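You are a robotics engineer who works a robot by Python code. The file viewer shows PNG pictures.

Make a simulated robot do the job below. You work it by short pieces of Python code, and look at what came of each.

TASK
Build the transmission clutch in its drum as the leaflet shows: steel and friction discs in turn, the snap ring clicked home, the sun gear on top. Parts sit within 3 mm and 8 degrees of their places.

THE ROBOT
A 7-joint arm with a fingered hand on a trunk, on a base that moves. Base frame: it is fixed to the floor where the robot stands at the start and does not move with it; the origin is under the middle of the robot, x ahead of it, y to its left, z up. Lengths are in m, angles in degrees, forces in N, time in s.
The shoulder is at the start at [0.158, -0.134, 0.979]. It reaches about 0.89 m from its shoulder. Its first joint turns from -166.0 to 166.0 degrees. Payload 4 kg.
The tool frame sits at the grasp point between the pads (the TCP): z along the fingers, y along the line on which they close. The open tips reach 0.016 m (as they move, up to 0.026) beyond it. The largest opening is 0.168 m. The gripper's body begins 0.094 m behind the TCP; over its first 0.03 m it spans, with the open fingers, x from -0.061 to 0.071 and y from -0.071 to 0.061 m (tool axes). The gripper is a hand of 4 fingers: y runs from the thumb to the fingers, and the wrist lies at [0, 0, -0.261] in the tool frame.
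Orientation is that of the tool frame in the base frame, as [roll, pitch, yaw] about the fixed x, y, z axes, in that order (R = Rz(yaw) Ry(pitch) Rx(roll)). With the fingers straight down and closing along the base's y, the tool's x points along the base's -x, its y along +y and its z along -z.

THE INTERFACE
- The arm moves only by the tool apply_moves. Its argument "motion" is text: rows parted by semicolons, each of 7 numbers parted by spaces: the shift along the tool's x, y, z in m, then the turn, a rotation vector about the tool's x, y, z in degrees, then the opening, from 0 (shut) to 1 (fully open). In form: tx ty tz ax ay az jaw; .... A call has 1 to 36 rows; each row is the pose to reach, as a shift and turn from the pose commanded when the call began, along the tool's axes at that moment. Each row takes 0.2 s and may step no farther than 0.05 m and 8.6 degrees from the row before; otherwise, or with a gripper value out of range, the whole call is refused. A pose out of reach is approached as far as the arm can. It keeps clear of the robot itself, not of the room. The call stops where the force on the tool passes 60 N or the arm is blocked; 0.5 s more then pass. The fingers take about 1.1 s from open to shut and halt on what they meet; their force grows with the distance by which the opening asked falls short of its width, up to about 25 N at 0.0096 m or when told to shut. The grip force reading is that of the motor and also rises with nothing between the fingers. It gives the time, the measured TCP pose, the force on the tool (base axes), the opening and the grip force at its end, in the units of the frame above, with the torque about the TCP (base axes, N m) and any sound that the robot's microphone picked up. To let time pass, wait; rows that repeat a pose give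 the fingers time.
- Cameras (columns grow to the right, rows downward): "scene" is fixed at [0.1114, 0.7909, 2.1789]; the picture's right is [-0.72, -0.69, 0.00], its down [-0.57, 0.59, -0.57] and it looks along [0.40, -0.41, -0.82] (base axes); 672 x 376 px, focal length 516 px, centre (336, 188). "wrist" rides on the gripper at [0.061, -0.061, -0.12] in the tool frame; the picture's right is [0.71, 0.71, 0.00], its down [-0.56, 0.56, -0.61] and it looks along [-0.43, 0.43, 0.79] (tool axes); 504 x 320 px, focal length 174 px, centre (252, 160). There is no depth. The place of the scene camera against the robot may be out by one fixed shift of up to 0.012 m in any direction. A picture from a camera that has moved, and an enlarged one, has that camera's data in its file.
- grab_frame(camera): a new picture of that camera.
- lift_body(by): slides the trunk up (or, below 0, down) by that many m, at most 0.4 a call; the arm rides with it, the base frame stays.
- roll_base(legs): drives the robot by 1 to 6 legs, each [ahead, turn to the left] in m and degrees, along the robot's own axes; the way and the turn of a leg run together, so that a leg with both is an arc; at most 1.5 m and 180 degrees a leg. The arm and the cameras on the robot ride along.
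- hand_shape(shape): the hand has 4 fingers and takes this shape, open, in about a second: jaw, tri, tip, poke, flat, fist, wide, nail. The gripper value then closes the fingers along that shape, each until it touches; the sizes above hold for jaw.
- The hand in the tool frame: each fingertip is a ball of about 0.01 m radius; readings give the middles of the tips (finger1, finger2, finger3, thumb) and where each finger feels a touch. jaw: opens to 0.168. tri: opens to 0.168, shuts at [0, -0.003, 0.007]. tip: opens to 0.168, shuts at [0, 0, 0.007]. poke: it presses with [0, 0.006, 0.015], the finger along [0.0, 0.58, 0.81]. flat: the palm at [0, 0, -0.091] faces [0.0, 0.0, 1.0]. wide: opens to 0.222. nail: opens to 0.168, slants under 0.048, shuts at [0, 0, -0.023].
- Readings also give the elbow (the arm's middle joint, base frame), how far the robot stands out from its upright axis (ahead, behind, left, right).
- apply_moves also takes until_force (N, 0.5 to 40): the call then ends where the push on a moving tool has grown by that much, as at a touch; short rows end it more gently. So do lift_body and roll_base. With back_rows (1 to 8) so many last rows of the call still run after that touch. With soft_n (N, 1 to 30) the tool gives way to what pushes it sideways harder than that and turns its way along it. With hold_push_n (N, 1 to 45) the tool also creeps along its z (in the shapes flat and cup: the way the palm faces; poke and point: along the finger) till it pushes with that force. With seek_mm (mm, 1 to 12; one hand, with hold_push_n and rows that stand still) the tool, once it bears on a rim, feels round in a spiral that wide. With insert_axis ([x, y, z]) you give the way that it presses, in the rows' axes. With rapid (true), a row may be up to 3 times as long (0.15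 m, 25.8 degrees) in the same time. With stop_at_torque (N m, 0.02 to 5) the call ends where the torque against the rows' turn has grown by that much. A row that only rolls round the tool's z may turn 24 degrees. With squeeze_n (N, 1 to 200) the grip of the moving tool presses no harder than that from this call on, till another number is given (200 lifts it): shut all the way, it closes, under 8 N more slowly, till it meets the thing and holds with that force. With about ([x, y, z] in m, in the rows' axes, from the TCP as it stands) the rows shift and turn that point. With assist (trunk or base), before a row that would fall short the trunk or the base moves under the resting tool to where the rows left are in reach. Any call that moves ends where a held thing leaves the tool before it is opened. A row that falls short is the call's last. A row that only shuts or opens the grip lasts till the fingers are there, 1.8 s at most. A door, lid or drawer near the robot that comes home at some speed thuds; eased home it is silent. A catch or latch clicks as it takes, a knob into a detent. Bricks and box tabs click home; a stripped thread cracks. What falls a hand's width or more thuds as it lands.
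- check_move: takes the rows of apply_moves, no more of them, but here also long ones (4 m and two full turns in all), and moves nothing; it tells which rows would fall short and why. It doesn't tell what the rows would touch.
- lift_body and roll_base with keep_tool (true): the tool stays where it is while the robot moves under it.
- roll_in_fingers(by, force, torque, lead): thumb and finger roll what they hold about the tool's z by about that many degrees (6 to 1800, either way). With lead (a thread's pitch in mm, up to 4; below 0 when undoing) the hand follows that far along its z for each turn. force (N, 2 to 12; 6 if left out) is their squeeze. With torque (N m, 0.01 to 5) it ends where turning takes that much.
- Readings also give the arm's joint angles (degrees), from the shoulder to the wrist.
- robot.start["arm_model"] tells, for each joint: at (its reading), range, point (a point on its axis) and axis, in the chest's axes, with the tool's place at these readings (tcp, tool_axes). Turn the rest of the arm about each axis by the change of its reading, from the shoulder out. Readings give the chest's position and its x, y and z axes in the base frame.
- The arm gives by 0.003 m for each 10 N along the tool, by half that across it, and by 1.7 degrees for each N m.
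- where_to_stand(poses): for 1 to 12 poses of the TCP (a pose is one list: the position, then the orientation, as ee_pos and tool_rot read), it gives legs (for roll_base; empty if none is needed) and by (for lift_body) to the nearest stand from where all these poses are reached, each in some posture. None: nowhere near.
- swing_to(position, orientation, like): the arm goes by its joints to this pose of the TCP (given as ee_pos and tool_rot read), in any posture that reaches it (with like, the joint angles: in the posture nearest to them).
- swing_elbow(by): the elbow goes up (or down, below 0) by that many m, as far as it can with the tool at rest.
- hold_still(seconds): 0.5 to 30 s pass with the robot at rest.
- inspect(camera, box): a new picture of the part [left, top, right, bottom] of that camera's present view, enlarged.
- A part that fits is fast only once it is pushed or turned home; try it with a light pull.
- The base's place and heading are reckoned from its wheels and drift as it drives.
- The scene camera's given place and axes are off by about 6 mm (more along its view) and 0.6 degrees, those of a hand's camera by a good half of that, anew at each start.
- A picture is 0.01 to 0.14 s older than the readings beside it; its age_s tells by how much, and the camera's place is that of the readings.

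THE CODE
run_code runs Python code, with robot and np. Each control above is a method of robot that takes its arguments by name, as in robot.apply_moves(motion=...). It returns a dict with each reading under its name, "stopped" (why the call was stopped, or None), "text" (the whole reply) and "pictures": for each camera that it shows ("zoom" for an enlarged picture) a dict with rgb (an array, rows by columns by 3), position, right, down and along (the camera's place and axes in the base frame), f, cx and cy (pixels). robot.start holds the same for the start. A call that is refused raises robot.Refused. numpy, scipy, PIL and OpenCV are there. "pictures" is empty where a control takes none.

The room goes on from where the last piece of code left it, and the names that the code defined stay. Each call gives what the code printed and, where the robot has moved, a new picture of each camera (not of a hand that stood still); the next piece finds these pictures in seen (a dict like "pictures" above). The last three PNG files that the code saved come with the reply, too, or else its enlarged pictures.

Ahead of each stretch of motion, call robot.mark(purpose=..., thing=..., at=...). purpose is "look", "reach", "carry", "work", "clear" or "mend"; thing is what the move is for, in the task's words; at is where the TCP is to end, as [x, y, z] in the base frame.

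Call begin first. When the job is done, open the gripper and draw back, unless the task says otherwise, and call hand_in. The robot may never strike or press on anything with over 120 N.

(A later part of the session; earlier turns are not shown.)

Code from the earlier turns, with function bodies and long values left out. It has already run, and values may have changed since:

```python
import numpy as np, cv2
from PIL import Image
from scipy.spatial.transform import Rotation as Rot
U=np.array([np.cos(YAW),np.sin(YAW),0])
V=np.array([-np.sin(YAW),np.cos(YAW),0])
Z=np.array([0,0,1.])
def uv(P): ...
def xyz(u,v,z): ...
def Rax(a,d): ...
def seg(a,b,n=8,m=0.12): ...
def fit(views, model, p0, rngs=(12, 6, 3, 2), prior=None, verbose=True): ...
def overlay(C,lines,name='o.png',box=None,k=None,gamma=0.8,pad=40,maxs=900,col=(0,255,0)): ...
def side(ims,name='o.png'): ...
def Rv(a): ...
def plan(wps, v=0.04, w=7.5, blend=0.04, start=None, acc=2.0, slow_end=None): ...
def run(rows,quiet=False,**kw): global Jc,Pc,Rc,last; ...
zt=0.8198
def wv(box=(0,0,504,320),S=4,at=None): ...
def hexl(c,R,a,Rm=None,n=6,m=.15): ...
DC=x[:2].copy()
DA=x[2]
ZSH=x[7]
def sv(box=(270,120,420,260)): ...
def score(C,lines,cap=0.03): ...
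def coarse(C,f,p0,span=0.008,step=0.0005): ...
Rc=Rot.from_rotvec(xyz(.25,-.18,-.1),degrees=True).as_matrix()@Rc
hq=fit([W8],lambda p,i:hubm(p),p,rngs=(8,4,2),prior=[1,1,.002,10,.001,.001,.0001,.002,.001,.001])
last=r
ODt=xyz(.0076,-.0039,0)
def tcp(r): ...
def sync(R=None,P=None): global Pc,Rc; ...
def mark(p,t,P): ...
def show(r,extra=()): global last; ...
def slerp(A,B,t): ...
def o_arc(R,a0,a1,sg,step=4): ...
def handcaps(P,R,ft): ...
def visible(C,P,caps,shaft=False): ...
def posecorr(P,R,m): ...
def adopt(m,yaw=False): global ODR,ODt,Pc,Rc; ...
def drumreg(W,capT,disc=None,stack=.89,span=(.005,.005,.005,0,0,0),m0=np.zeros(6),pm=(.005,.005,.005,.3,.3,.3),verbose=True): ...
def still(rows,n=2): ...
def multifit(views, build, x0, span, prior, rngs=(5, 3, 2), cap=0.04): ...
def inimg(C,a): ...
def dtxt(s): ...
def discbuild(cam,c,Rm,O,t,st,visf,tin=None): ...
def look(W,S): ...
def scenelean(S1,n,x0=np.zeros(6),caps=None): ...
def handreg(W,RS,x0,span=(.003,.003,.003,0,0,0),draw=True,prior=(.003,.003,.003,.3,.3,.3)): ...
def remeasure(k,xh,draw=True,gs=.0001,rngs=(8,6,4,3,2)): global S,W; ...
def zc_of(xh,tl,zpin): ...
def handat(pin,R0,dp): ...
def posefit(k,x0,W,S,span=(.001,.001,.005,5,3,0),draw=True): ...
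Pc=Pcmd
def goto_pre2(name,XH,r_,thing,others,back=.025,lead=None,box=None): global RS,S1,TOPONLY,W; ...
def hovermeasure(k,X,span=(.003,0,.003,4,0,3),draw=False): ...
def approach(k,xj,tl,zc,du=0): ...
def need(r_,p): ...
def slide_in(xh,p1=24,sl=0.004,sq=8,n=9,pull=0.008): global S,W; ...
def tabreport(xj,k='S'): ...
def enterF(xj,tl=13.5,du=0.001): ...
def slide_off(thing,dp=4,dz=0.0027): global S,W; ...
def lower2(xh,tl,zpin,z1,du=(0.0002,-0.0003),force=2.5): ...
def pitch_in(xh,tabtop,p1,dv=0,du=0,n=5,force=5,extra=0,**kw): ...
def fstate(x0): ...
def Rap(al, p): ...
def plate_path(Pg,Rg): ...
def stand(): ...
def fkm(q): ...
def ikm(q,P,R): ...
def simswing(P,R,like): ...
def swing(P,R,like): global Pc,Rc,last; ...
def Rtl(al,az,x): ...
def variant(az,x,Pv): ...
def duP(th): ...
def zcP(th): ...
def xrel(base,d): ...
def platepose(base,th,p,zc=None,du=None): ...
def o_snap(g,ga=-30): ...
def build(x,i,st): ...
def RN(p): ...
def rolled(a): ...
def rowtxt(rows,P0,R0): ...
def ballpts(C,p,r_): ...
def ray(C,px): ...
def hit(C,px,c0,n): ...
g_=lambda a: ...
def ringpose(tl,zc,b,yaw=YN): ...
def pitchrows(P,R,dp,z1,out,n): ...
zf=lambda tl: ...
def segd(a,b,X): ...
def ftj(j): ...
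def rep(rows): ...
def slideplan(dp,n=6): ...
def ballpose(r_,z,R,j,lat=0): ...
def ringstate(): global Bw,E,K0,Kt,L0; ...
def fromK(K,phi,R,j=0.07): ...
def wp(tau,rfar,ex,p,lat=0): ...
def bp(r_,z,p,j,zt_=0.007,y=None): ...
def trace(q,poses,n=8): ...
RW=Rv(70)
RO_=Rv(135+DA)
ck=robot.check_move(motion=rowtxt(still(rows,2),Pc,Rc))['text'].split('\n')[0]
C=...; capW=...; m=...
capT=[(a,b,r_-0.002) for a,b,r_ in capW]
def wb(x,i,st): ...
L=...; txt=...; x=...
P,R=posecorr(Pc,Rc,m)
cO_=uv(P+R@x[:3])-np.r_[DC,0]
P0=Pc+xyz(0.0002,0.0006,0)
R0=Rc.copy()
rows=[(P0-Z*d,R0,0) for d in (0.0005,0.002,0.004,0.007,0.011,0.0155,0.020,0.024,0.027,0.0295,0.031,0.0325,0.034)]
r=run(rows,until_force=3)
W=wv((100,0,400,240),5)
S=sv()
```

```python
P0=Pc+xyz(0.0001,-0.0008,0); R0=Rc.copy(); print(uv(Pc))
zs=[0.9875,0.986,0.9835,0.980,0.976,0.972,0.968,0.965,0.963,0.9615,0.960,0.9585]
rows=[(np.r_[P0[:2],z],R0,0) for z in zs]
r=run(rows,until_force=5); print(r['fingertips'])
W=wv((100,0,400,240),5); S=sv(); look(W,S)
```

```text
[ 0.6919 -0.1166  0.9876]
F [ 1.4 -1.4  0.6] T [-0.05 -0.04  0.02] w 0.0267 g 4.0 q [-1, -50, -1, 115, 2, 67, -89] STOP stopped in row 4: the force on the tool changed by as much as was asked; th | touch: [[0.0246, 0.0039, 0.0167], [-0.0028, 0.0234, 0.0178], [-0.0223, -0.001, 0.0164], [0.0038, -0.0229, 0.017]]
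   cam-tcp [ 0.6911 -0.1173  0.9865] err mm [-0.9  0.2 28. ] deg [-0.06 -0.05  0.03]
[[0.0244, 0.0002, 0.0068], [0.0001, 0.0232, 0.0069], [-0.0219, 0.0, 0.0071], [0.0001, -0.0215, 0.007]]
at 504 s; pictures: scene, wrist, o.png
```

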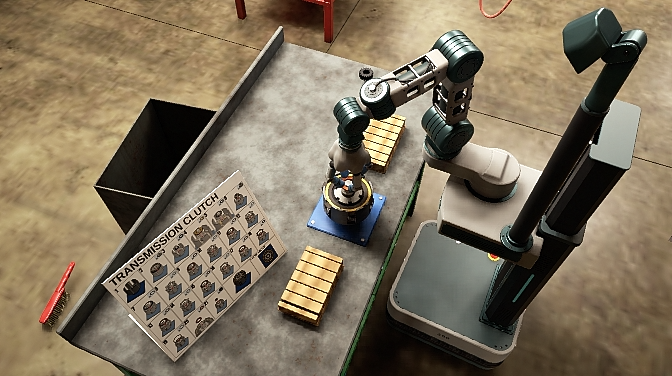

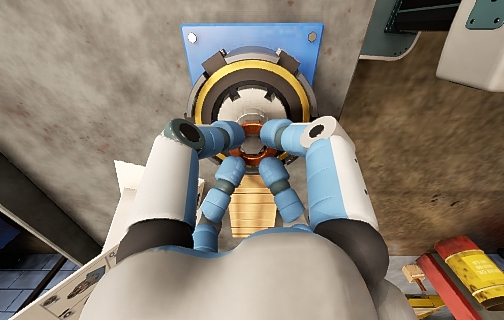

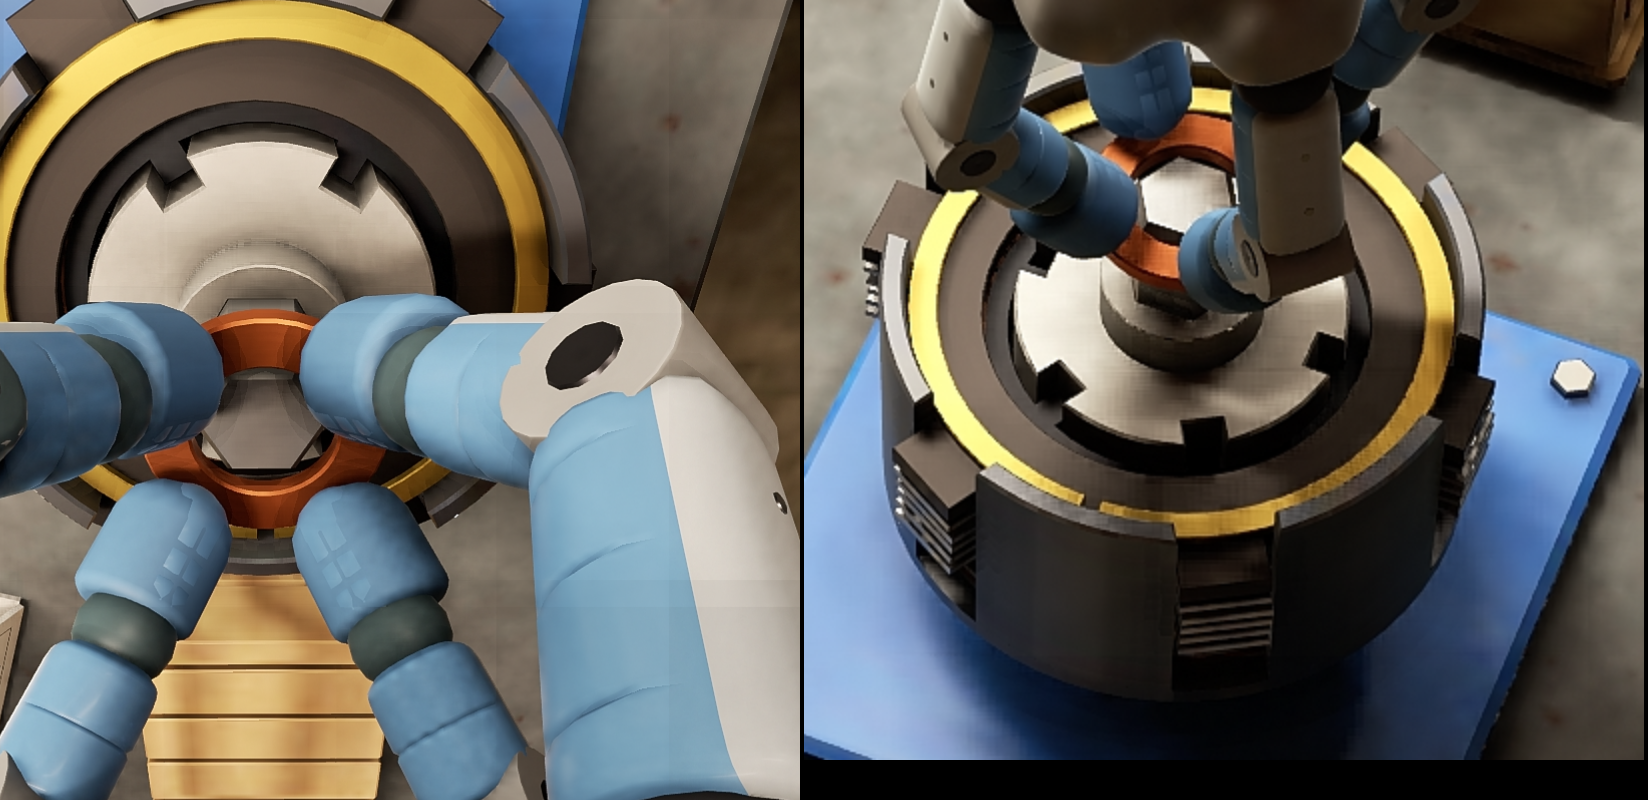

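```python
W=wv((130,0,370,220),6); capW=handcaps(np.zeros(3),np.eye(3),last['fingertips']); capT=[(a,b,r_-0.002) for a,b,r_ in capW]
m,X,C=drumreg(W,capW,(np.array([0,0,.018]),np.eye(3),.0,.024),0.924,span=(.003,.003,.003,0,0,1),pm=(.005,.005,.005,.3,.3,1))
P,R=posecorr(Pc,Rc,m); W2=dict(W); W2.update(position=P+R@C['position'],right=R@C['right'],down=R@C['down'],along=R@C['along'])
caps=[(P+R@a,P+R@b,r_) for a,b,r_ in capT]; vs=[S,W2]
def wb2(x,i,st):
    Rm=Rax(U,x[3])@Rax(V,x[4])@np.c_[U,V,Z]; O=np.vstack([o_arc(x[5],0,360,1,3),o_arc(x[6],0,360,-1,4)])
    return discbuild(vs[i]['position'],xyz(DC[0]+x[0],DC[1]+x[1],x[2]),Rm,O,0.004,st,lambda a:visible(vs[i],a,caps)&inimg(vs[i],a))
x,txt,L=multifit(vs,wb2,np.r_[0,0,P[2]-0.018,0,0,.0231,.01445],(.002,.002,.002,0,0,0,0),[.002,.002,.002,2,2,.0002,.0002])
print(txt,x[:2]*1000,x[2],x[3:5],x[5:]*1000,uv(P))
hx=hexl(xyz(*DC,ZSH),0.0118,DA,np.c_[U,V,Z])
side([overlay(S,[L[0]]+hx,None,k=4,pad=20),overlay(W2,[L[1]]+hx,None,k=2.2,pad=30)])
```

```text
drumreg n=136 med=0.44 inl=0.76 [0.2 0.5 5.7] [0.44 0.55 0.08]
 n=70/72 med=0.45 inl=0.91; n=84/85 med=0.24 inl=0.98; [-0.3713  0.9038] 0.9712258788429764 [-0.9065  0.1148] [23.4754 14.7428] [ 0.6913 -0.1168  0.9922]
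at 504 s; pictures: o.png
```

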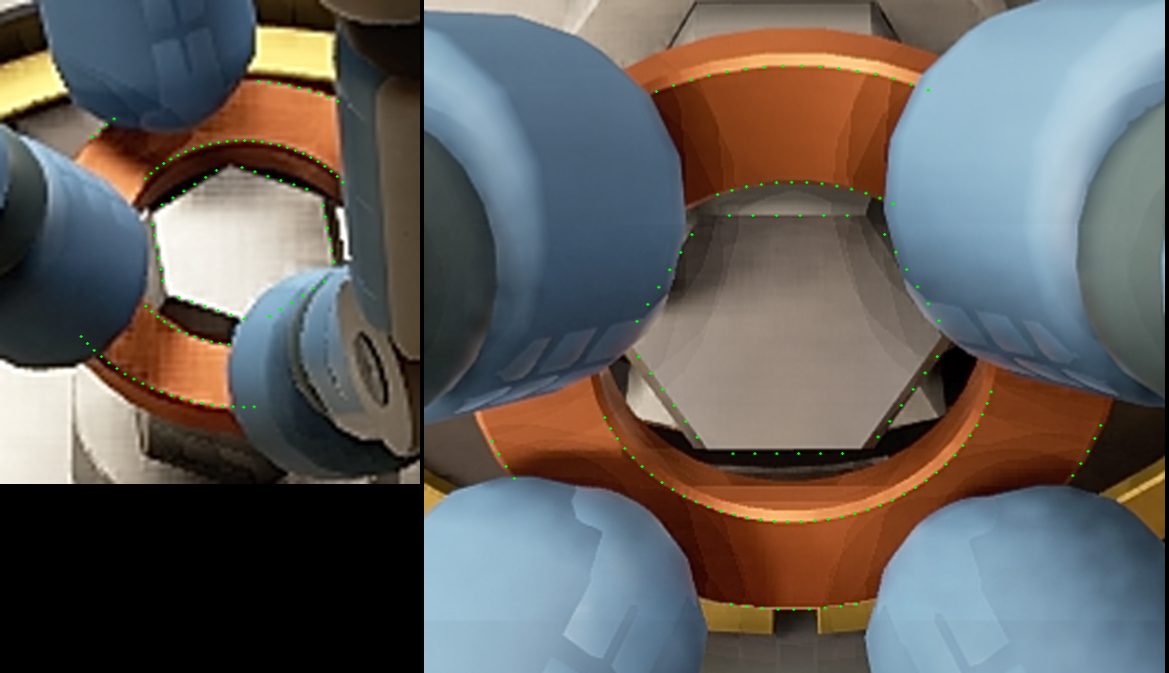

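```python
Pc,Rc=posecorr(Pc,Rc,m); Pm,_=tcp(last); ODt=ODt+(Pc-Pm)
P0=Pc+xyz(0.0006,-0.0011,0); R0=Rc.copy()
rows=[(P0-Z*d,R0,0) for d in (0.0,0.001,0.003,0.006,0.010,0.014,0.018,0.022,0.025,0.027,0.0285,0.030)]
r=run(rows,until_force=5); print(r['fingertips'])
W=wv((100,0,400,240),5); S=sv(); look(W,S)
```

```text
F [ 0.2 -0.2  0.8] T [ 0.01 -0.02  0.02] w 0.0268 g 4.1 q [-1, -50, 1, 118, 1, 61, -88] STOP stopped in row 12: the force on the tool changed by as much as was asked; t | touch: [[0.0248, 0.0042, 0.0168], [-0.0015, 0.0244, 0.017], [-0.0219, 0.0014, 0.0165], [0.0048, -0.0229, 0.0174]]
   cam-tcp [ 0.6921 -0.1171  0.9657] err mm [0.2 0.8 3.5] deg [-0.29 -0.51 -0.12]
[[0.0244, 0.0002, 0.0068], [0.0001, 0.0232, 0.0069], [-0.0219, 0.0, 0.0071], [-0.0001, -0.0232, 0.0068]]
at 507 s; pictures: scene, wrist, o.png
```

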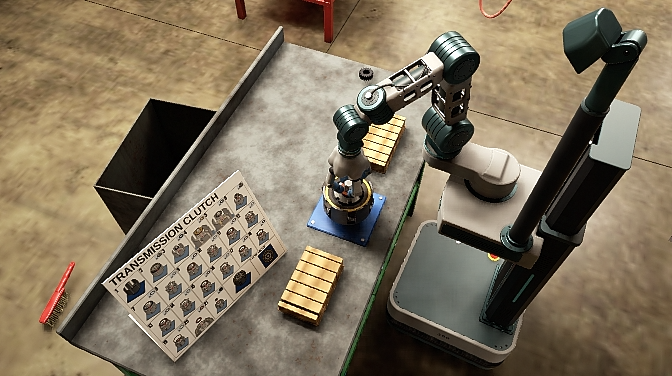

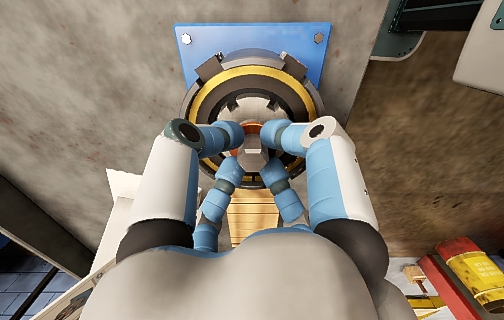

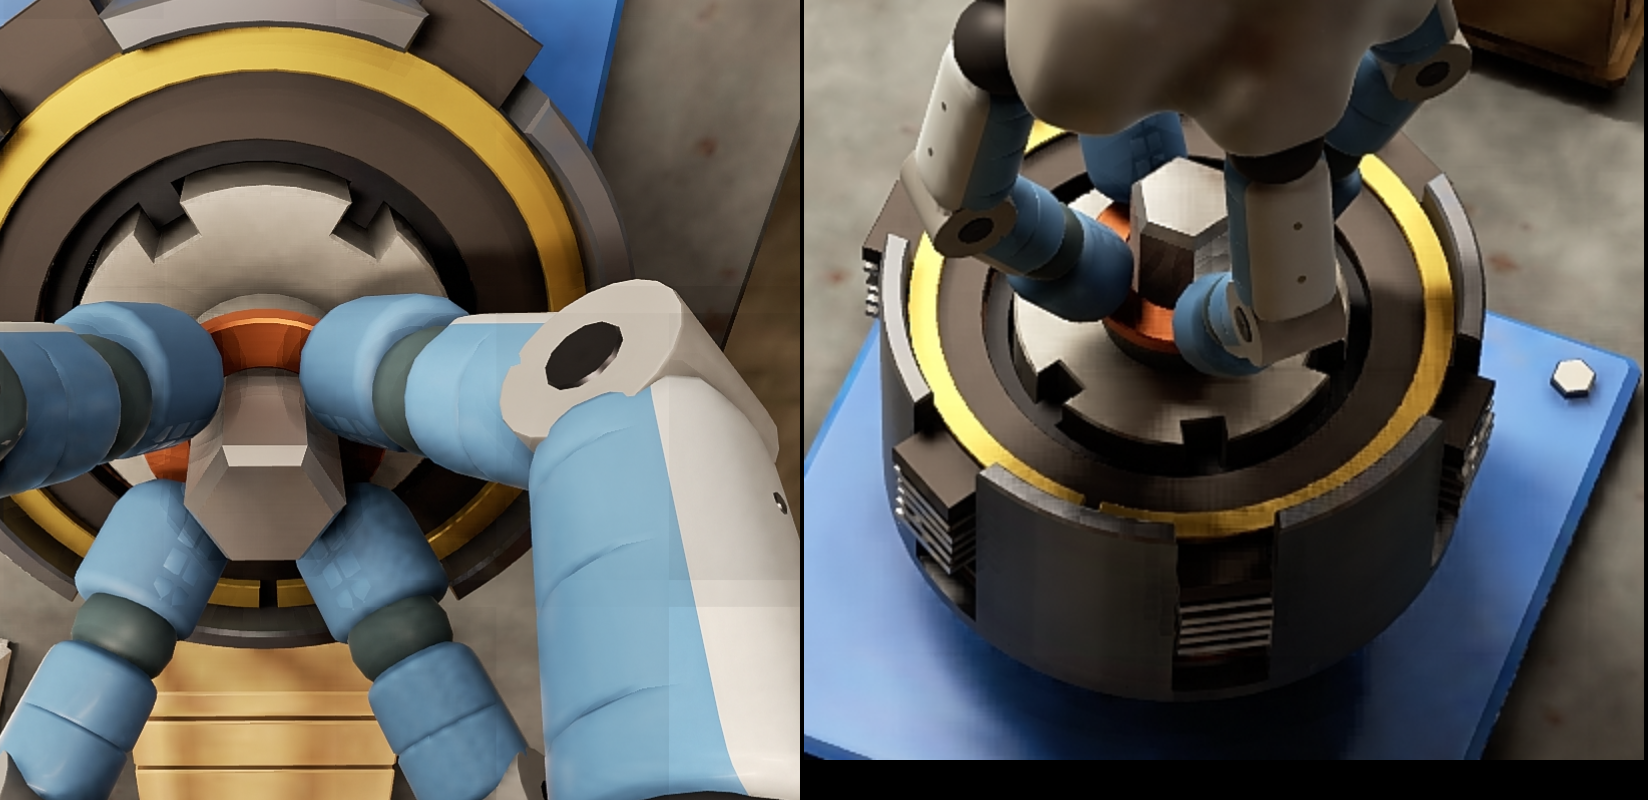

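```python
Sg=sv((345,55,390,95))
print(hq)
Image.fromarray((255*(Sg['rgb']/255.)**.5).astype(np.uint8)).resize((1080,960),Image.BICUBIC).save('a.png')
```

```text
[ 0.636  -0.6446  0.8623 29.2138  0.0146  0.02    0.0405  0.0143  0.0055  0.0337]
at 507 s; pictures: a.png
```

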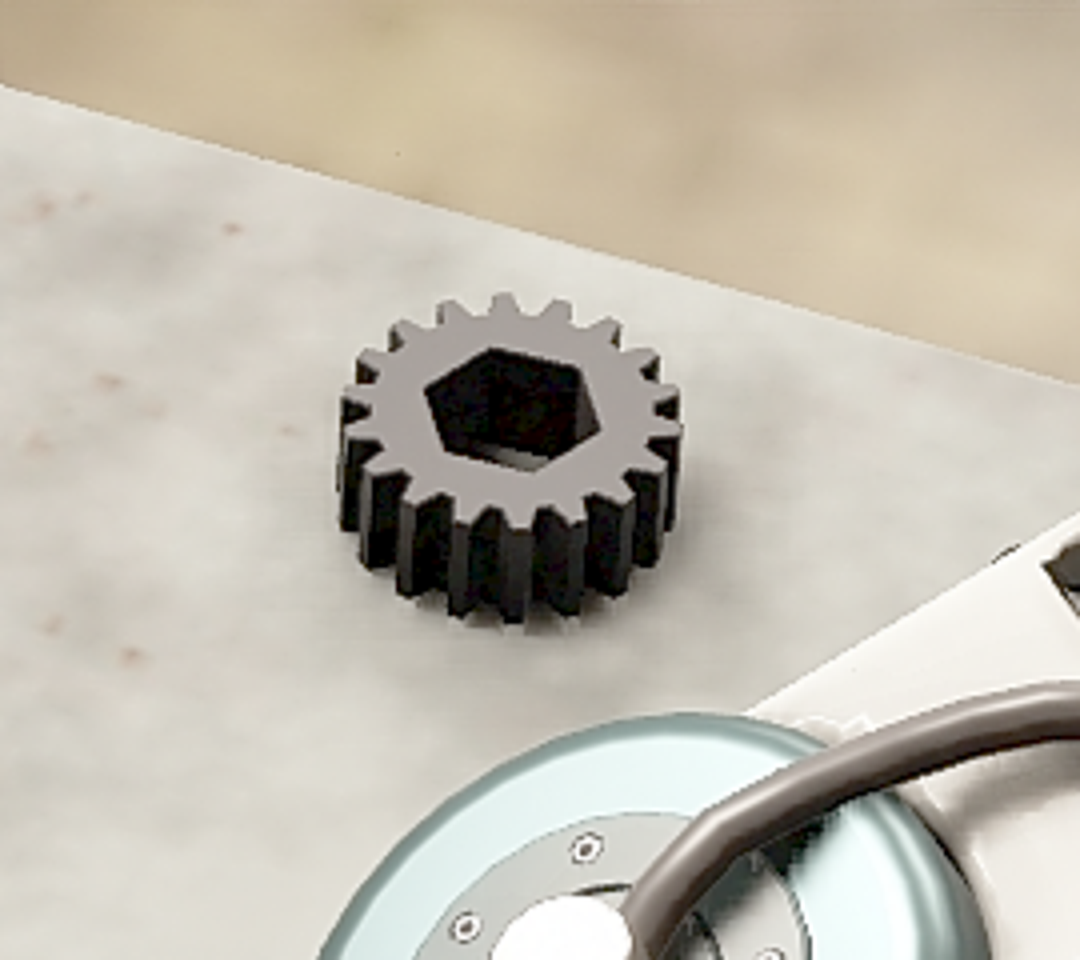

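```python
hx=np.array([(490,347),(580,367),(601,430),(537,472),(444,452),(424,391)])/4
zg=zt+0.0215
Hw=np.array([uv(hit(Sg,p,xyz(0,0,zg),Z)) for p in hx]); cg=Hw.mean(0); d=Hw-cg; ang=np.degrees(np.arctan2(d[:,1],d[:,0])); print(cg,np.linalg.norm(d,axis=1),ang%60)
tp=np.array([(503,293),(561,300),(612,318),(655,349),(680,386),(682,428),(665,468),(627,501),(577,522),(518,529),(458,521),(405,501),(365,469),(344,429),(342,388),(360,349),(395,321),(445,299)])/4
Tw=np.array([uv(hit(Sg,p,xyz(0,0,zg),Z)) for p in tp]); d=Tw-cg; print(np.linalg.norm(d,axis=1).mean(),(np.degrees(np.arctan2(d[:,1],d[:,0]))%20).round(0))
print(uv(hit(Sg,(515/4,626/4),xyz(0,0,zt),Z)),Tw[9])
```

```text
[ 0.8496 -0.7002  0.8413] [0.0144 0.0145 0.0142 0.0143 0.0145 0.0142] [4.8116 4.4037 4.2465 5.9137 3.6144 5.7036]
0.02653488695403975 [14. 14. 15. 14. 14. 14. 13. 12. 13. 12. 12. 12. 12. 12. 12. 12. 14. 14.]
[ 0.8394 -0.6774  0.8198] [ 0.8395 -0.6757  0.8413]
at 507 s; pictures: none, as the robot has not moved
```

```python
cG=np.array([0.8505,-0.7015]); RG=Rv(64.8)
sync(Rv(135+DA))
mark('clear','orange washer',xyz(*DC,1.02))
r=run([(Pc,Rc,0.2),(Pc+Z*0.002,Rc,0.3)],squeeze_n=200,quiet=True); show(r)
rows=plan([(xyz(*DC,1.025),Rc,0.4),(xyz(cG[0]-0.02,cG[1]+0.07,0.95),RG,0.55),(xyz(*cG,0.878),RG,0.55)],v=0.042,w=7,blend=[0.02,0.05],slow_end=3)
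ck=robot.check_move(motion=rowtxt(still(rows,2),Pc,Rc))['text'].split('\n')[0]; print(ck,len(rows))
for p,R,j in rows[:5]: print(uv(p).round(3))
if 'every row is in reach' in ck:
    mark('reach','sun gear',xyz(*cG,0.84)); r=run(still(rows,2)); print(r['fingertips'])
    W=wv((150,0,360,220),6); S=sv()
    side([(255*(W['rgb'][300:1100,230:1030]/255.)**.6).astype(np.uint8),S['rgb'][280:660,280:700].repeat(2,0).repeat(2,1)[:, :800]])
```

```text
F [ 0.1 -0.  -0.2] T [ 0.04 -0.01  0.03] w 0.0506 g 0.1 q [-1, -50, 0, 118, 1, 62, -88]
every row is in reach 19
[ 0.692 -0.117  0.984]
[ 0.692 -0.12   1.017]
[ 0.702 -0.157  1.019]
[ 0.713 -0.196  1.013]
[ 0.723 -0.236  1.008]
F [ 0.5 -0.4 -0.1] T [ 0.01 -0.02  0.01] w 0.0912 g 0.1 q [38, -10, 43, 73, 1, 63, -97]
   cam-tcp [ 0.8523 -0.7016  0.8828] err mm [ 1.8 -0.1  4.8] deg [-0.66 -0.51  0.05]
[[0.0548, 0.0, 0.0073], [-0.0004, 0.0548, 0.0069], [-0.0549, -0.0001, 0.0055], [0.0004, -0.0544, 0.0072]]
at 513 s; pictures: scene, wrist, o.png
```

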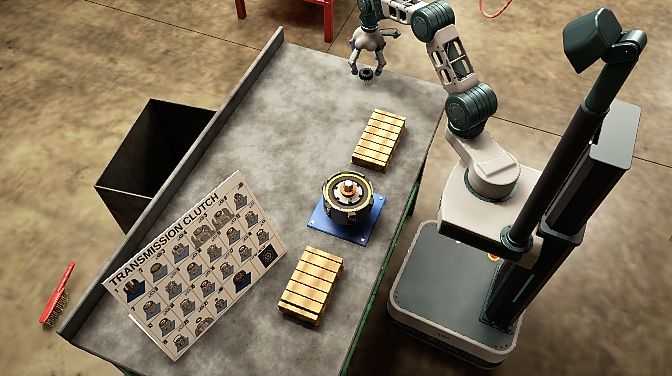

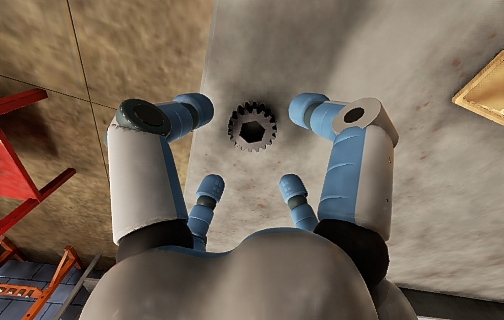

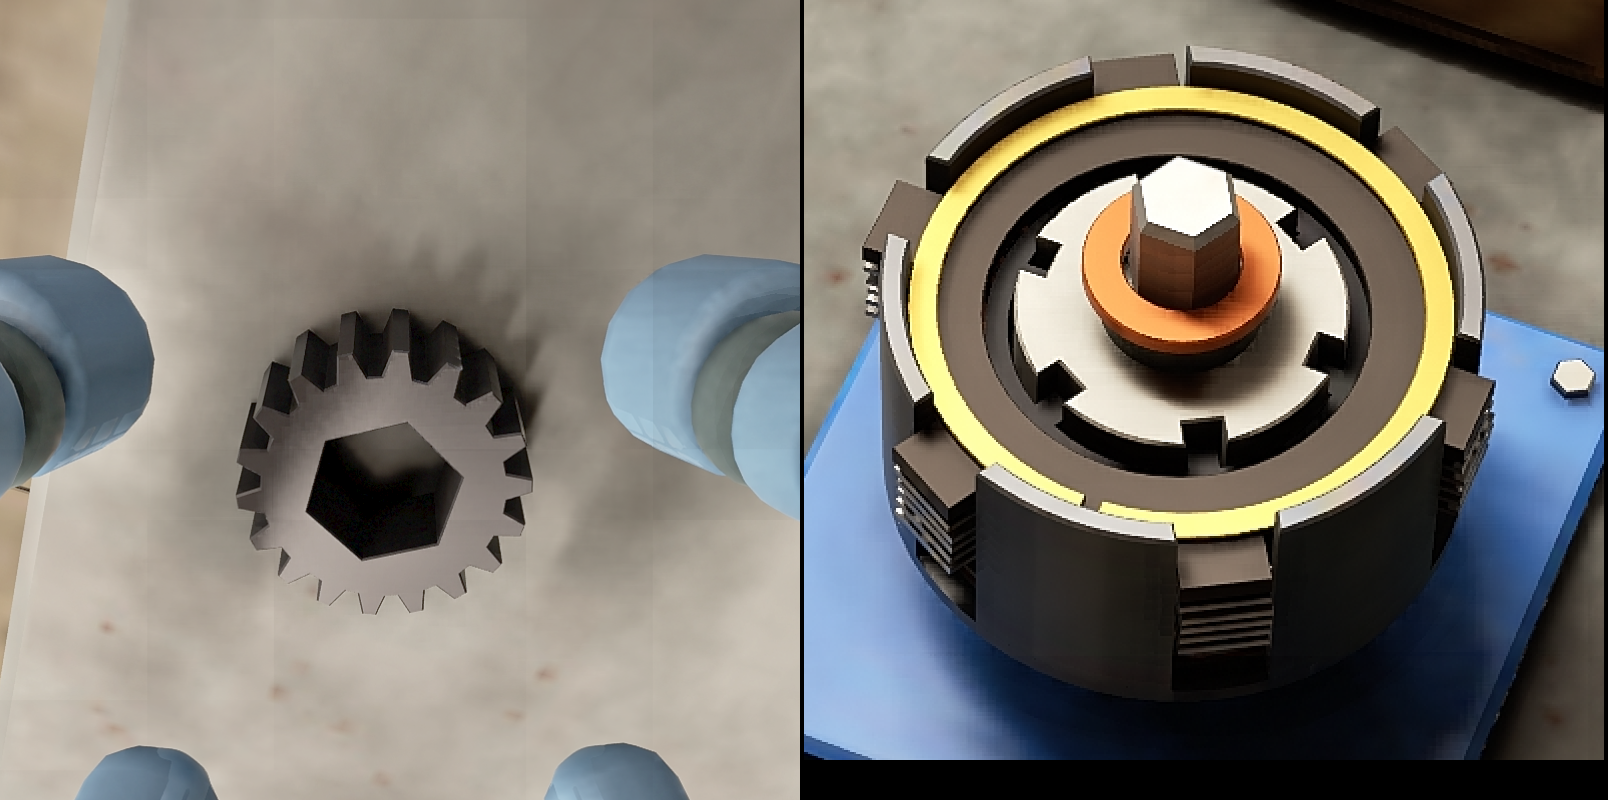

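```python
def gearm(c,a,g,Rm=None):
    # c top centre, a hex vertex angle, g=(Rhex,Rtip,Rroot,tip half-angle,root half-angle,phase)
    Rm=np.c_[U,V,Z] if Rm is None else Rm
    pt=lambda r_,t: c+r_*(np.cos(np.radians(t))*Rm[:,0]+np.sin(np.radians(t))*Rm[:,1])
    L=hexl(c,g[0],a,Rm,n=8)
    for i in range(18):
        t=a+g[5]+20*i
        L+=[seg(pt(g[2],t-g[4]),pt(g[1],t-g[3]),2,.3),seg(pt(g[1],t-g[3]),pt(g[1],t+g[3]),2,.3),seg(pt(g[1],t+g[3]),pt(g[2],t+g[4]),2,.3),seg(pt(g[2],t+g[4]),pt(g[2],t+20-g[4]),2,.3)]
    return L
Wg=dict(W); Wg['rgb']=(255*(W['rgb']/255.)**.6).astype(np.uint8)
g0=np.r_[.0144,.0266,.0222,2.2,6.5,8.8]
f=lambda p: gearm(xyz(*p[:3]),p[3],p[4:])
p=coarse(Wg,f,np.r_[cG,zt+0.0155,4.8,g0],span=.006)
p=fit([Wg],lambda p,i:f(p),p,rngs=(6,4,3,2),prior=[.01,.01,.005,3,.0003,.00005,.001,1,1,1]); print(p,(p[:3]-uv(Pc))*1000)
ps=fit([Sg],lambda p,i:f(p),np.r_[.8502,-.7019,zt+.02,4.8,p[4:]],rngs=(3,2),prior=[.01,.01,.00001,3,.0003,.001,.001,.01,.01,.01]); print(ps)
side([overlay(Wg,f(p),None,k=2.2,pad=70),overlay(Sg,f(ps),None,k=6,pad=15,gamma=.5)])
```

```text
fit n=188/192 med=0.39 inl=0.77
[ 0.8509 -0.7016  0.8309  3.685   0.0146  0.0266  0.0222  3.0417  6.9619 10.0237] [  0.3516  -0.0888 -47.0611]
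  fit n=192/192 med=0.15 inl=0.96
[ 0.8502 -0.7016  0.8398  3.4928  0.0144  0.0264  0.022   3.0416  6.9618 10.0237]
at 513 s; pictures: o.png
```

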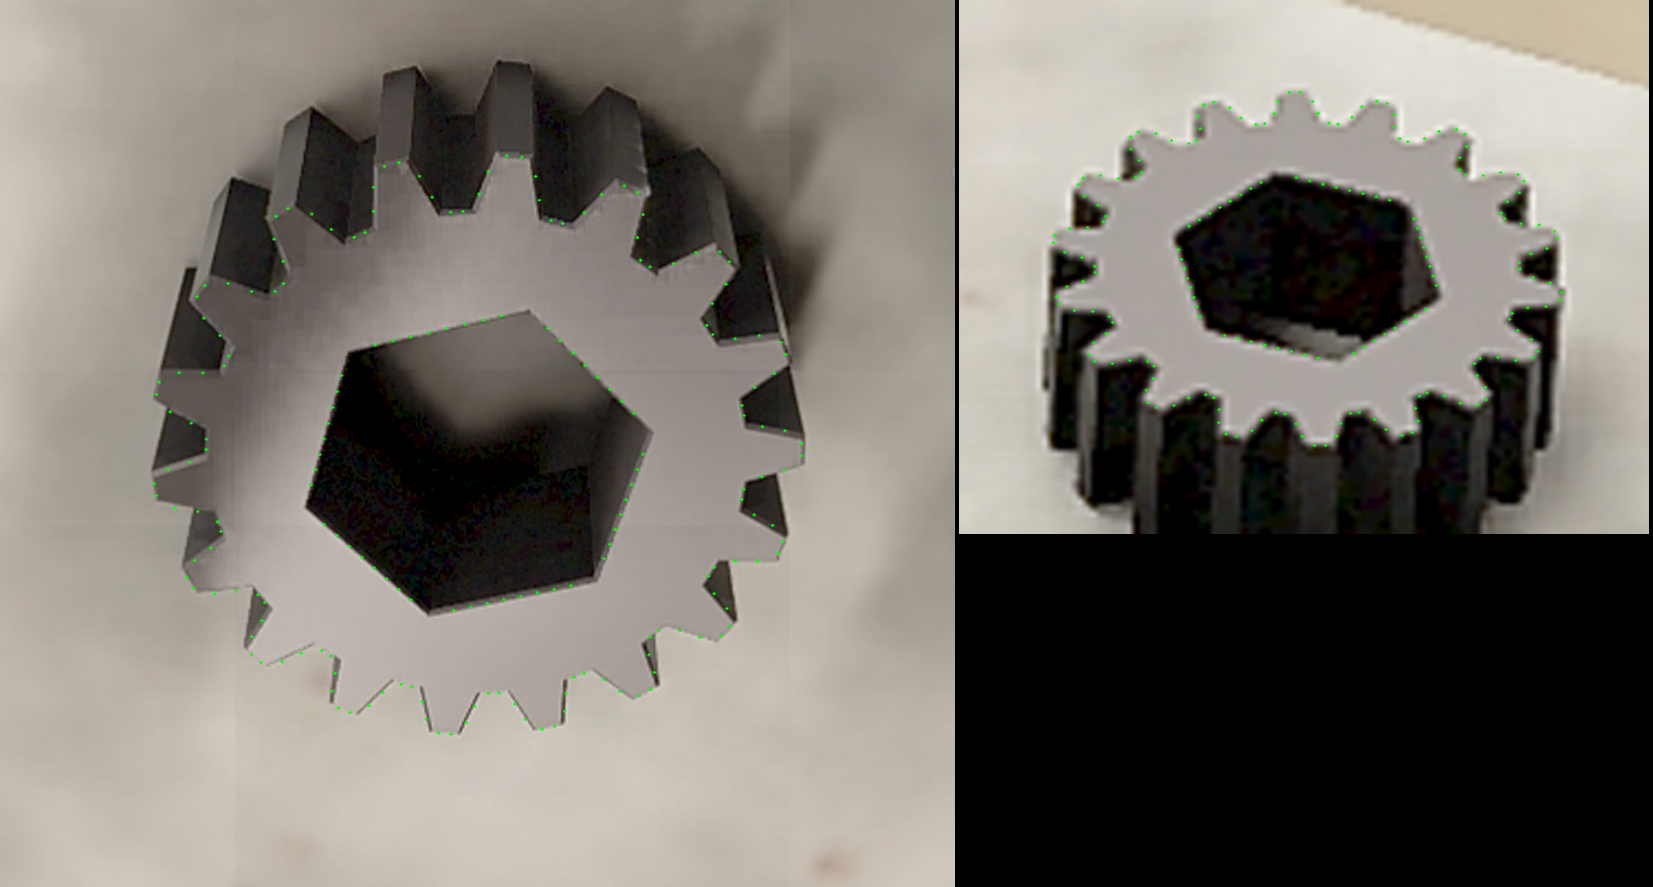

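```python
gG=np.r_[.0145,.0264,.022,3.04,6.96,10.0]; RG=Rv(63.7)
c=cG+[-0.0002,-0.0003]; zG=0.878-0.0452
rows=plan([(xyz(*c,0.86),RG,0.45),(xyz(*c,zG),RG,0.37)],v=0.012,blend=0.003,acc=1,slow_end=2)
r=run(rows,until_force=4); print(r['fingertips'])
if not r['stopped']:
    r=run([(Pc,Rc,0.0)],squeeze_n=18); print(r['fingertips'])
    if r['grip_force']>8 and 0.04<r['gripper_width']<0.06:
        RD=Rv(120+DA)
        rows=plan([(Pc+Z*0.08,RG,0),(xyz(DC[0]+0.02,DC[1]-0.08,1.025),slerp(RG,RD,0.88),0),(xyz(*DC,1.02),RD,0),(xyz(*DC,1.006),RD,0)],v=0.038,w=6,blend=[0.04,0.03,0.008],slow_end=3,acc=3)
        ck=robot.check_move(motion=rowtxt(still(rows,2),Pc,Rc))['text'].split('\n')[0]; print(ck,len(rows))
W=wv((150,0,360,220),6); Image.fromarray((255*(W['rgb'][500:1300,230:1030]/255.)**.6).astype(np.uint8)).save('a.png')
```

```text
F [0.4 0.  0.5] T [ 0.05  0.04 -0.01] w 0.0627 g 0.0 q [38, -9, 48, 74, 0, 57, -96]
   cam-tcp [ 0.852  -0.7028  0.8392] err mm [ 1.7 -1.   6.4] deg [-0.71 -0.43  0.18]
[[0.0397, -0.0005, 0.0058], [-0.0004, 0.0397, 0.0071], [-0.0406, -0.0002, 0.0072], [-0.0005, -0.0412, 0.0064]]
F [-0.  -0.   0.5] T [0.07 0.02 0.03] w 0.0487 g 18.4 q [38, -9, 48, 74, 0, 57, -96] | touch: [[0.0278, 0.0009, 0.0062], [0.0, 0.0255, 0.006], [-0.024, -0.0002, 0.0062], [-0.0005, -0.0249, 0.0061]]
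   cam-tcp [ 0.8519 -0.7027  0.8389] err mm [ 1.6 -0.9  6.1] deg [-0.57 -0.41  0.08]
[[0.0341, 0.0001, 0.0064], [0.0001, 0.0325, 0.0057], [-0.0313, 0.0001, 0.0055], [-0.0002, -0.0323, 0.0062]]
every row is in reach 22
at 517 s; pictures: scene, wrist, a.png
```

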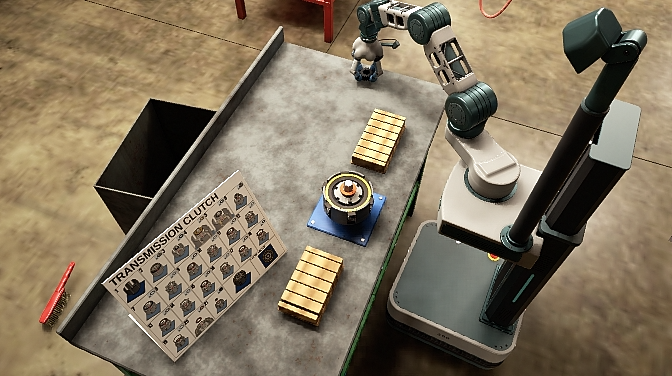

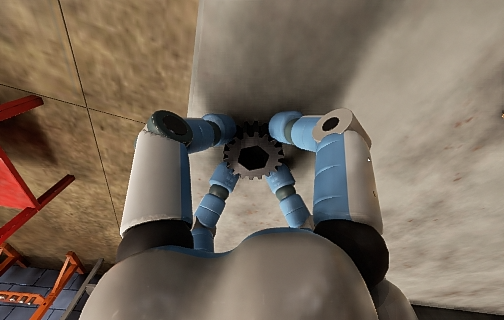

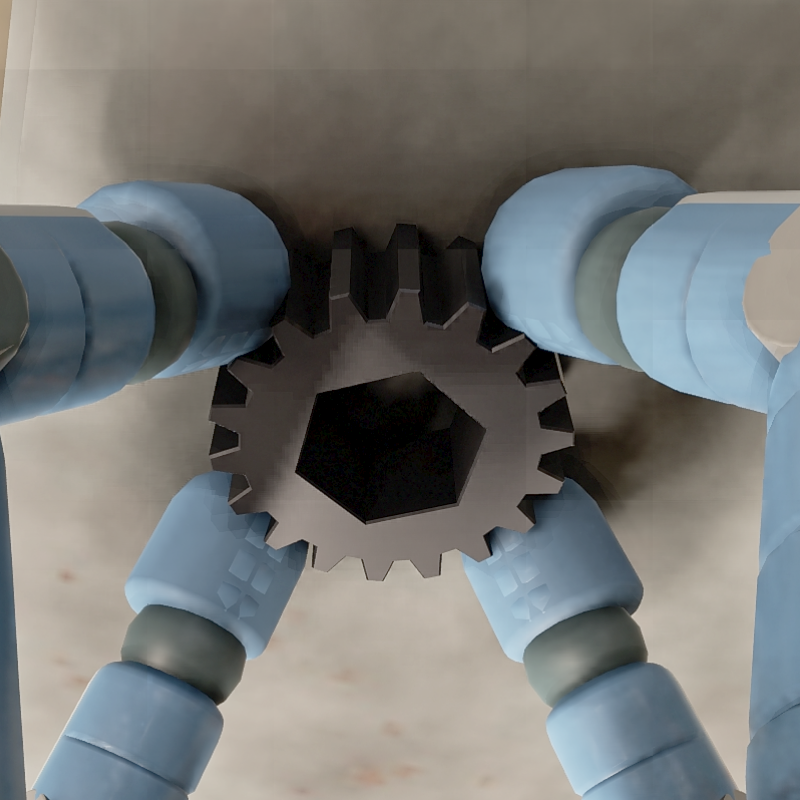

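```python
rows=plan([(Pc+Z*0.08,RG,0),(xyz(DC[0]+0.02,DC[1]-0.08,1.025),slerp(RG,RD,0.88),0),(xyz(*DC,1.018),RD,0),(xyz(*DC,1.002),RD,0)],v=0.038,w=6,blend=[0.04,0.03,0.008],slow_end=3,acc=3)
ck=robot.check_move(motion=rowtxt(still(rows,2),Pc,Rc))['text'].split('\n')[0]; print(ck,len(rows))
def gearmeasure(x0,span=(.006,.006,.006,0,0,1)):
    global W,S,m,C
    W=wv((100,0,400,240),6); S=sv(); capW=handcaps(np.zeros(3),np.eye(3),last['fingertips'])
    m,X,C=drumreg(W,capW,(np.array([0,0,.015]),np.eye(3),.0,.030),0.924,span=span,pm=(.005,.005,.005,.3,.3,1))
    Cg=dict(C); Cg['rgb']=(255*(W['rgb']/255.)**.6).astype(np.uint8)
    for k_ in [k_ for k_ in Cg if k_ not in('rgb','position','right','down','along','f','cx','cy')]: Cg.pop(k_)
    Rm=lambda x:Rot.from_rotvec([x[4],x[5],0],degrees=True).as_matrix()@np.array([[0,1,0],[1,0,0],[0,0,-1.]])
    f=lambda x:gearm(np.array(x[:3]),x[3],gG,Rm(x))
    g=np.arange(-.003,.0031,.0005); _,a,b,z=max((score(Cg,[l+[a,b,z] for l in f(x0)]),a,b,z) for a in g for b in g for z in(-.001,0,.001))
    x=fit([Cg],lambda x,i:f(x),np.array(x0)+[a,b,z,0,0,0],rngs=(6,4,3,2),prior=[.003,.003,.003,3,.7,.7])
    P,R=posecorr(Pc,Rc,m); top=P+R@x[:3]; Rg=R@Rm(x); bot=top-Rg[:,2]*0.020; e=uv(Rg[:,0]); yaw=(np.degrees(np.arctan2(e[1],e[0]))+x[3]-DA+30)%60-30
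    print('in hand',x[:3]*1000,x[3:],'| top',(uv(top)[:2]-DC)*1000,'%.4f'%top[2],'bottom',(uv(bot)[:2]-DC)*1000,'%.4f'%bot[2],'yaw %.2f'%yaw,'axis',np.degrees(uv(Rg[:,2])[:2]))
    overlay(Cg,f(x)+[X],'o.png',k=1.0,pad=30); return x,top,bot,yaw,Rg
if 'every row is in reach' in ck:
    mark('carry','sun gear',xyz(*DC,0.965)); r=run(still(rows,2)); print(r['fingertips'])
    xg,top,bot,yaw,Rg=gearmeasure([0.0015,0,0,0,0,0])
```

```text
every row is in reach 22
F [ 0.   0.3 -2. ] T [-0.04 -0.    0.01] w 0.0487 g 17.8 q [-4, -47, -3, 115, 2, 68, -75] | touch: [[0.0268, 0.001, 0.0064], [0.0, 0.026, 0.0058], [-0.0249, 0.0011, 0.0055], [0.0006, -0.0251, 0.0057]]
   cam-tcp [ 0.6905 -0.1157  1.0029] err mm [-0.7  1.3  0.9] deg [-0.59 -0.46  0.12]
[[0.0341, 0.0001, 0.0064], [0.0001, 0.0325, 0.0057], [-0.0313, 0.0001, 0.0055], [0.0003, -0.0306, 0.0061]]
  drumreg n=112 med=0.55 inl=0.76 [-0.9  0.8 -0.3] [-0.06 -0.08  0.22]
  fit n=192/192 med=0.36 inl=0.74
in hand [-0.0969  1.008   0.4102] [-0.1105  0.7708  0.221 ] | top [-1.3178  1.7334] 1.0013 bottom [-1.2201  1.4422] 0.9813 yaw 0.11 axis [-0.2797  0.8343]
at 522 s; pictures: scene, wrist, o.png
```

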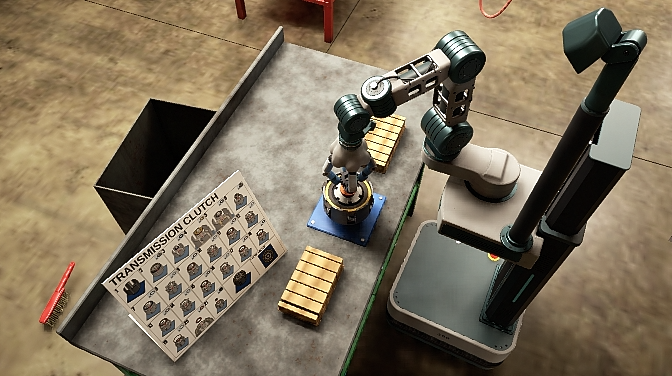

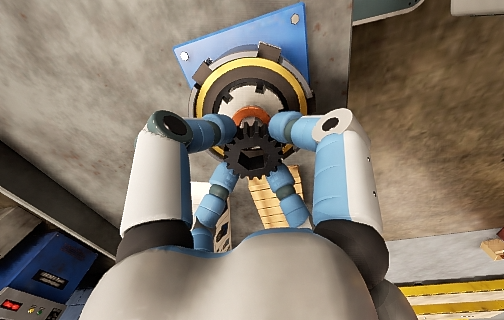

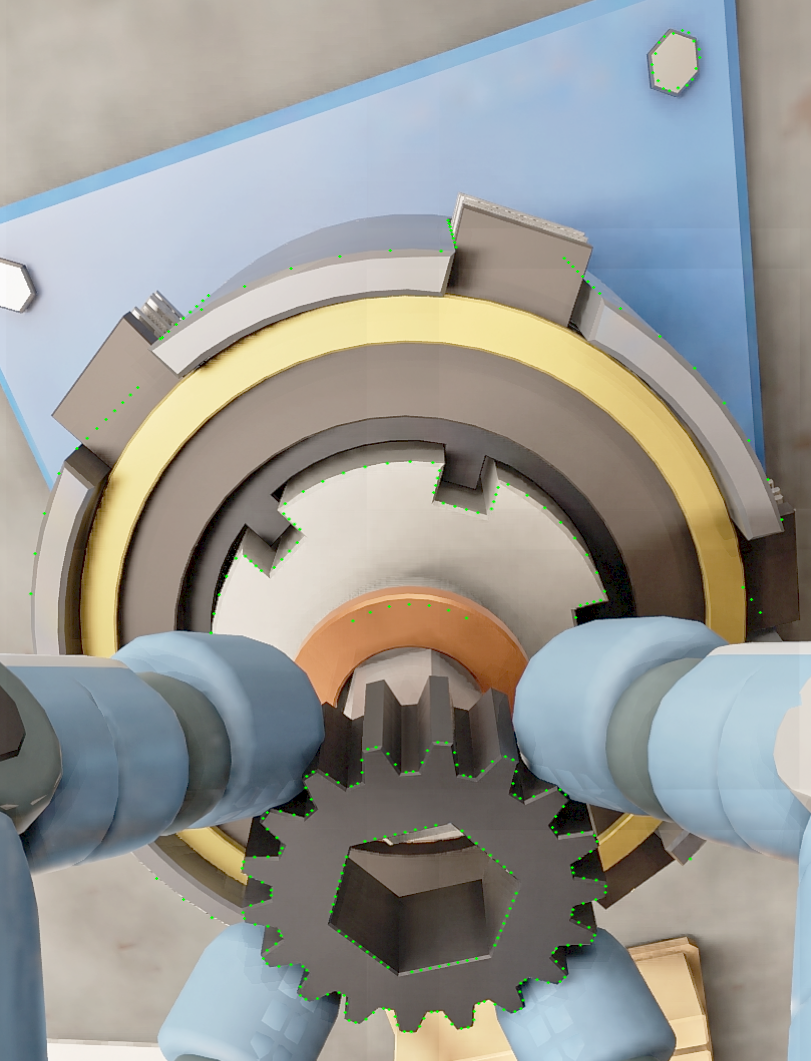

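```python
P,R=posecorr(Pc,Rc,m); caps=[(a,b,r_-0.002) for a,b,r_ in handcaps(P,R,last['fingertips'])]
Sg2=dict(S); Sg2['rgb']=(255*(S['rgb']/255.)**.6).astype(np.uint8)
for k_ in [k_ for k_ in Sg2 if k_ not in('rgb','position','right','down','along','f','cx','cy')]: Sg2.pop(k_)
L=gearm(top,xg[3],gG,Rg)
overlay(Sg2,L,'o.png',k=6,pad=25)
```

```text
at 522 s; pictures: o.png
```

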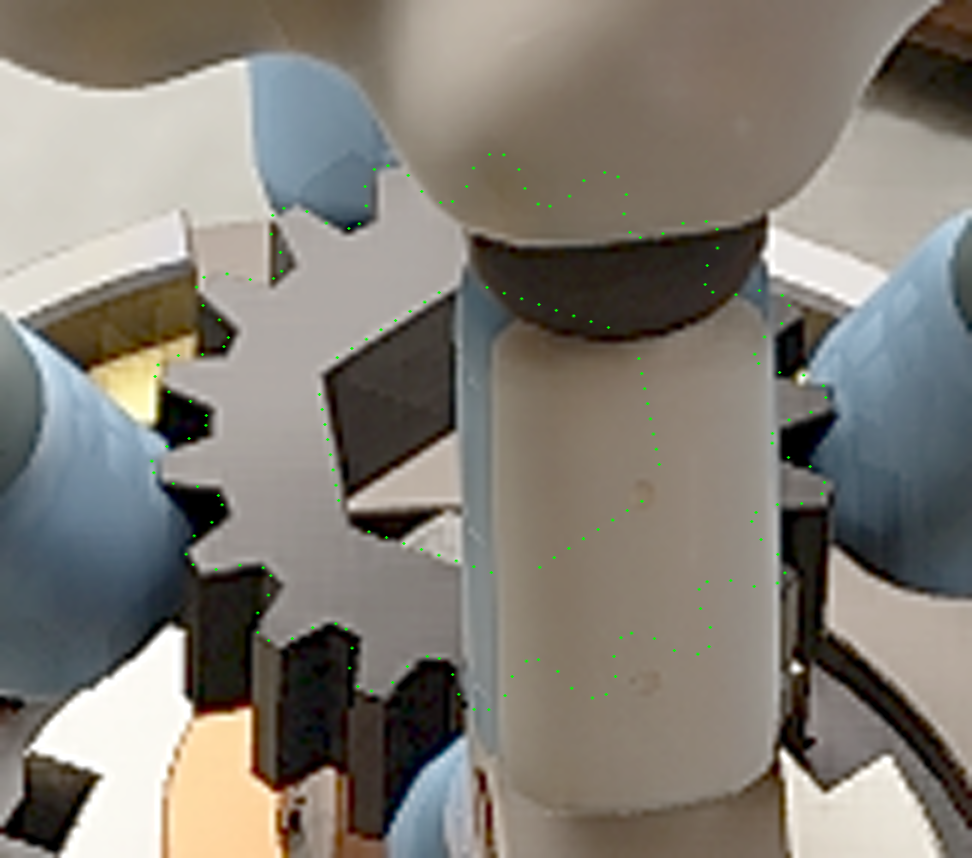

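```python
adopt(m); P0=Pc+xyz(0.0016,-0.0014,0); R0=Rc.copy()
rows=[(P0-Z*d,R0,0) for d in (0.003,0.006,0.008,0.010,0.012,0.0145,0.018,0.022,0.026,0.030,0.033,0.035,0.0365,0.038,0.0395)]
mark('carry','sun gear',P0-Z*0.0362)
r=run(rows,until_force=7); print(r['fingertips'])
xg,top,bot,yaw,Rg=gearmeasure(xg)
```

```text
F [-0.8  0.1 -0.2] T [0.06 0.04 0.01] w 0.0489 g 18.1 q [-3, -47, 0, 119, 1, 61, -74] STOP stopped in row 15: the force on the tool changed by as much as was asked; t | touch: [[0.0266, 0.0008, 0.006], [-0.0002, 0.0255, 0.0056], [-0.0251, 0.0005, 0.0068], [-0.0004, -0.0249, 0.0053]]
   cam-tcp [ 0.6925 -0.1167  0.966 ] err mm [0.6 0.9 3.9] deg [-0.38 -0.29 -0.12]
[[0.0341, 0.0001, 0.0064], [-0.0002, 0.032, 0.0063], [-0.0313, 0.0001, 0.0055], [-0.0002, -0.0317, 0.0061]]
  drumreg n=130 med=0.61 inl=0.79 [-0.9 -1.2  0.5] [ 0.31  0.04 -0.02]
  fit n=176/192 med=0.34 inl=0.74
in hand [-0.0834  0.7636  0.2667] [-0.1121  0.1681  0.2811] | top [ 0.0789 -0.1909] 0.9663 bottom [ 0.138 -0.335] 0.9463 yaw -0.04 axis [-0.1692  0.4126]
at 525 s; pictures: scene, wrist, o.png
```

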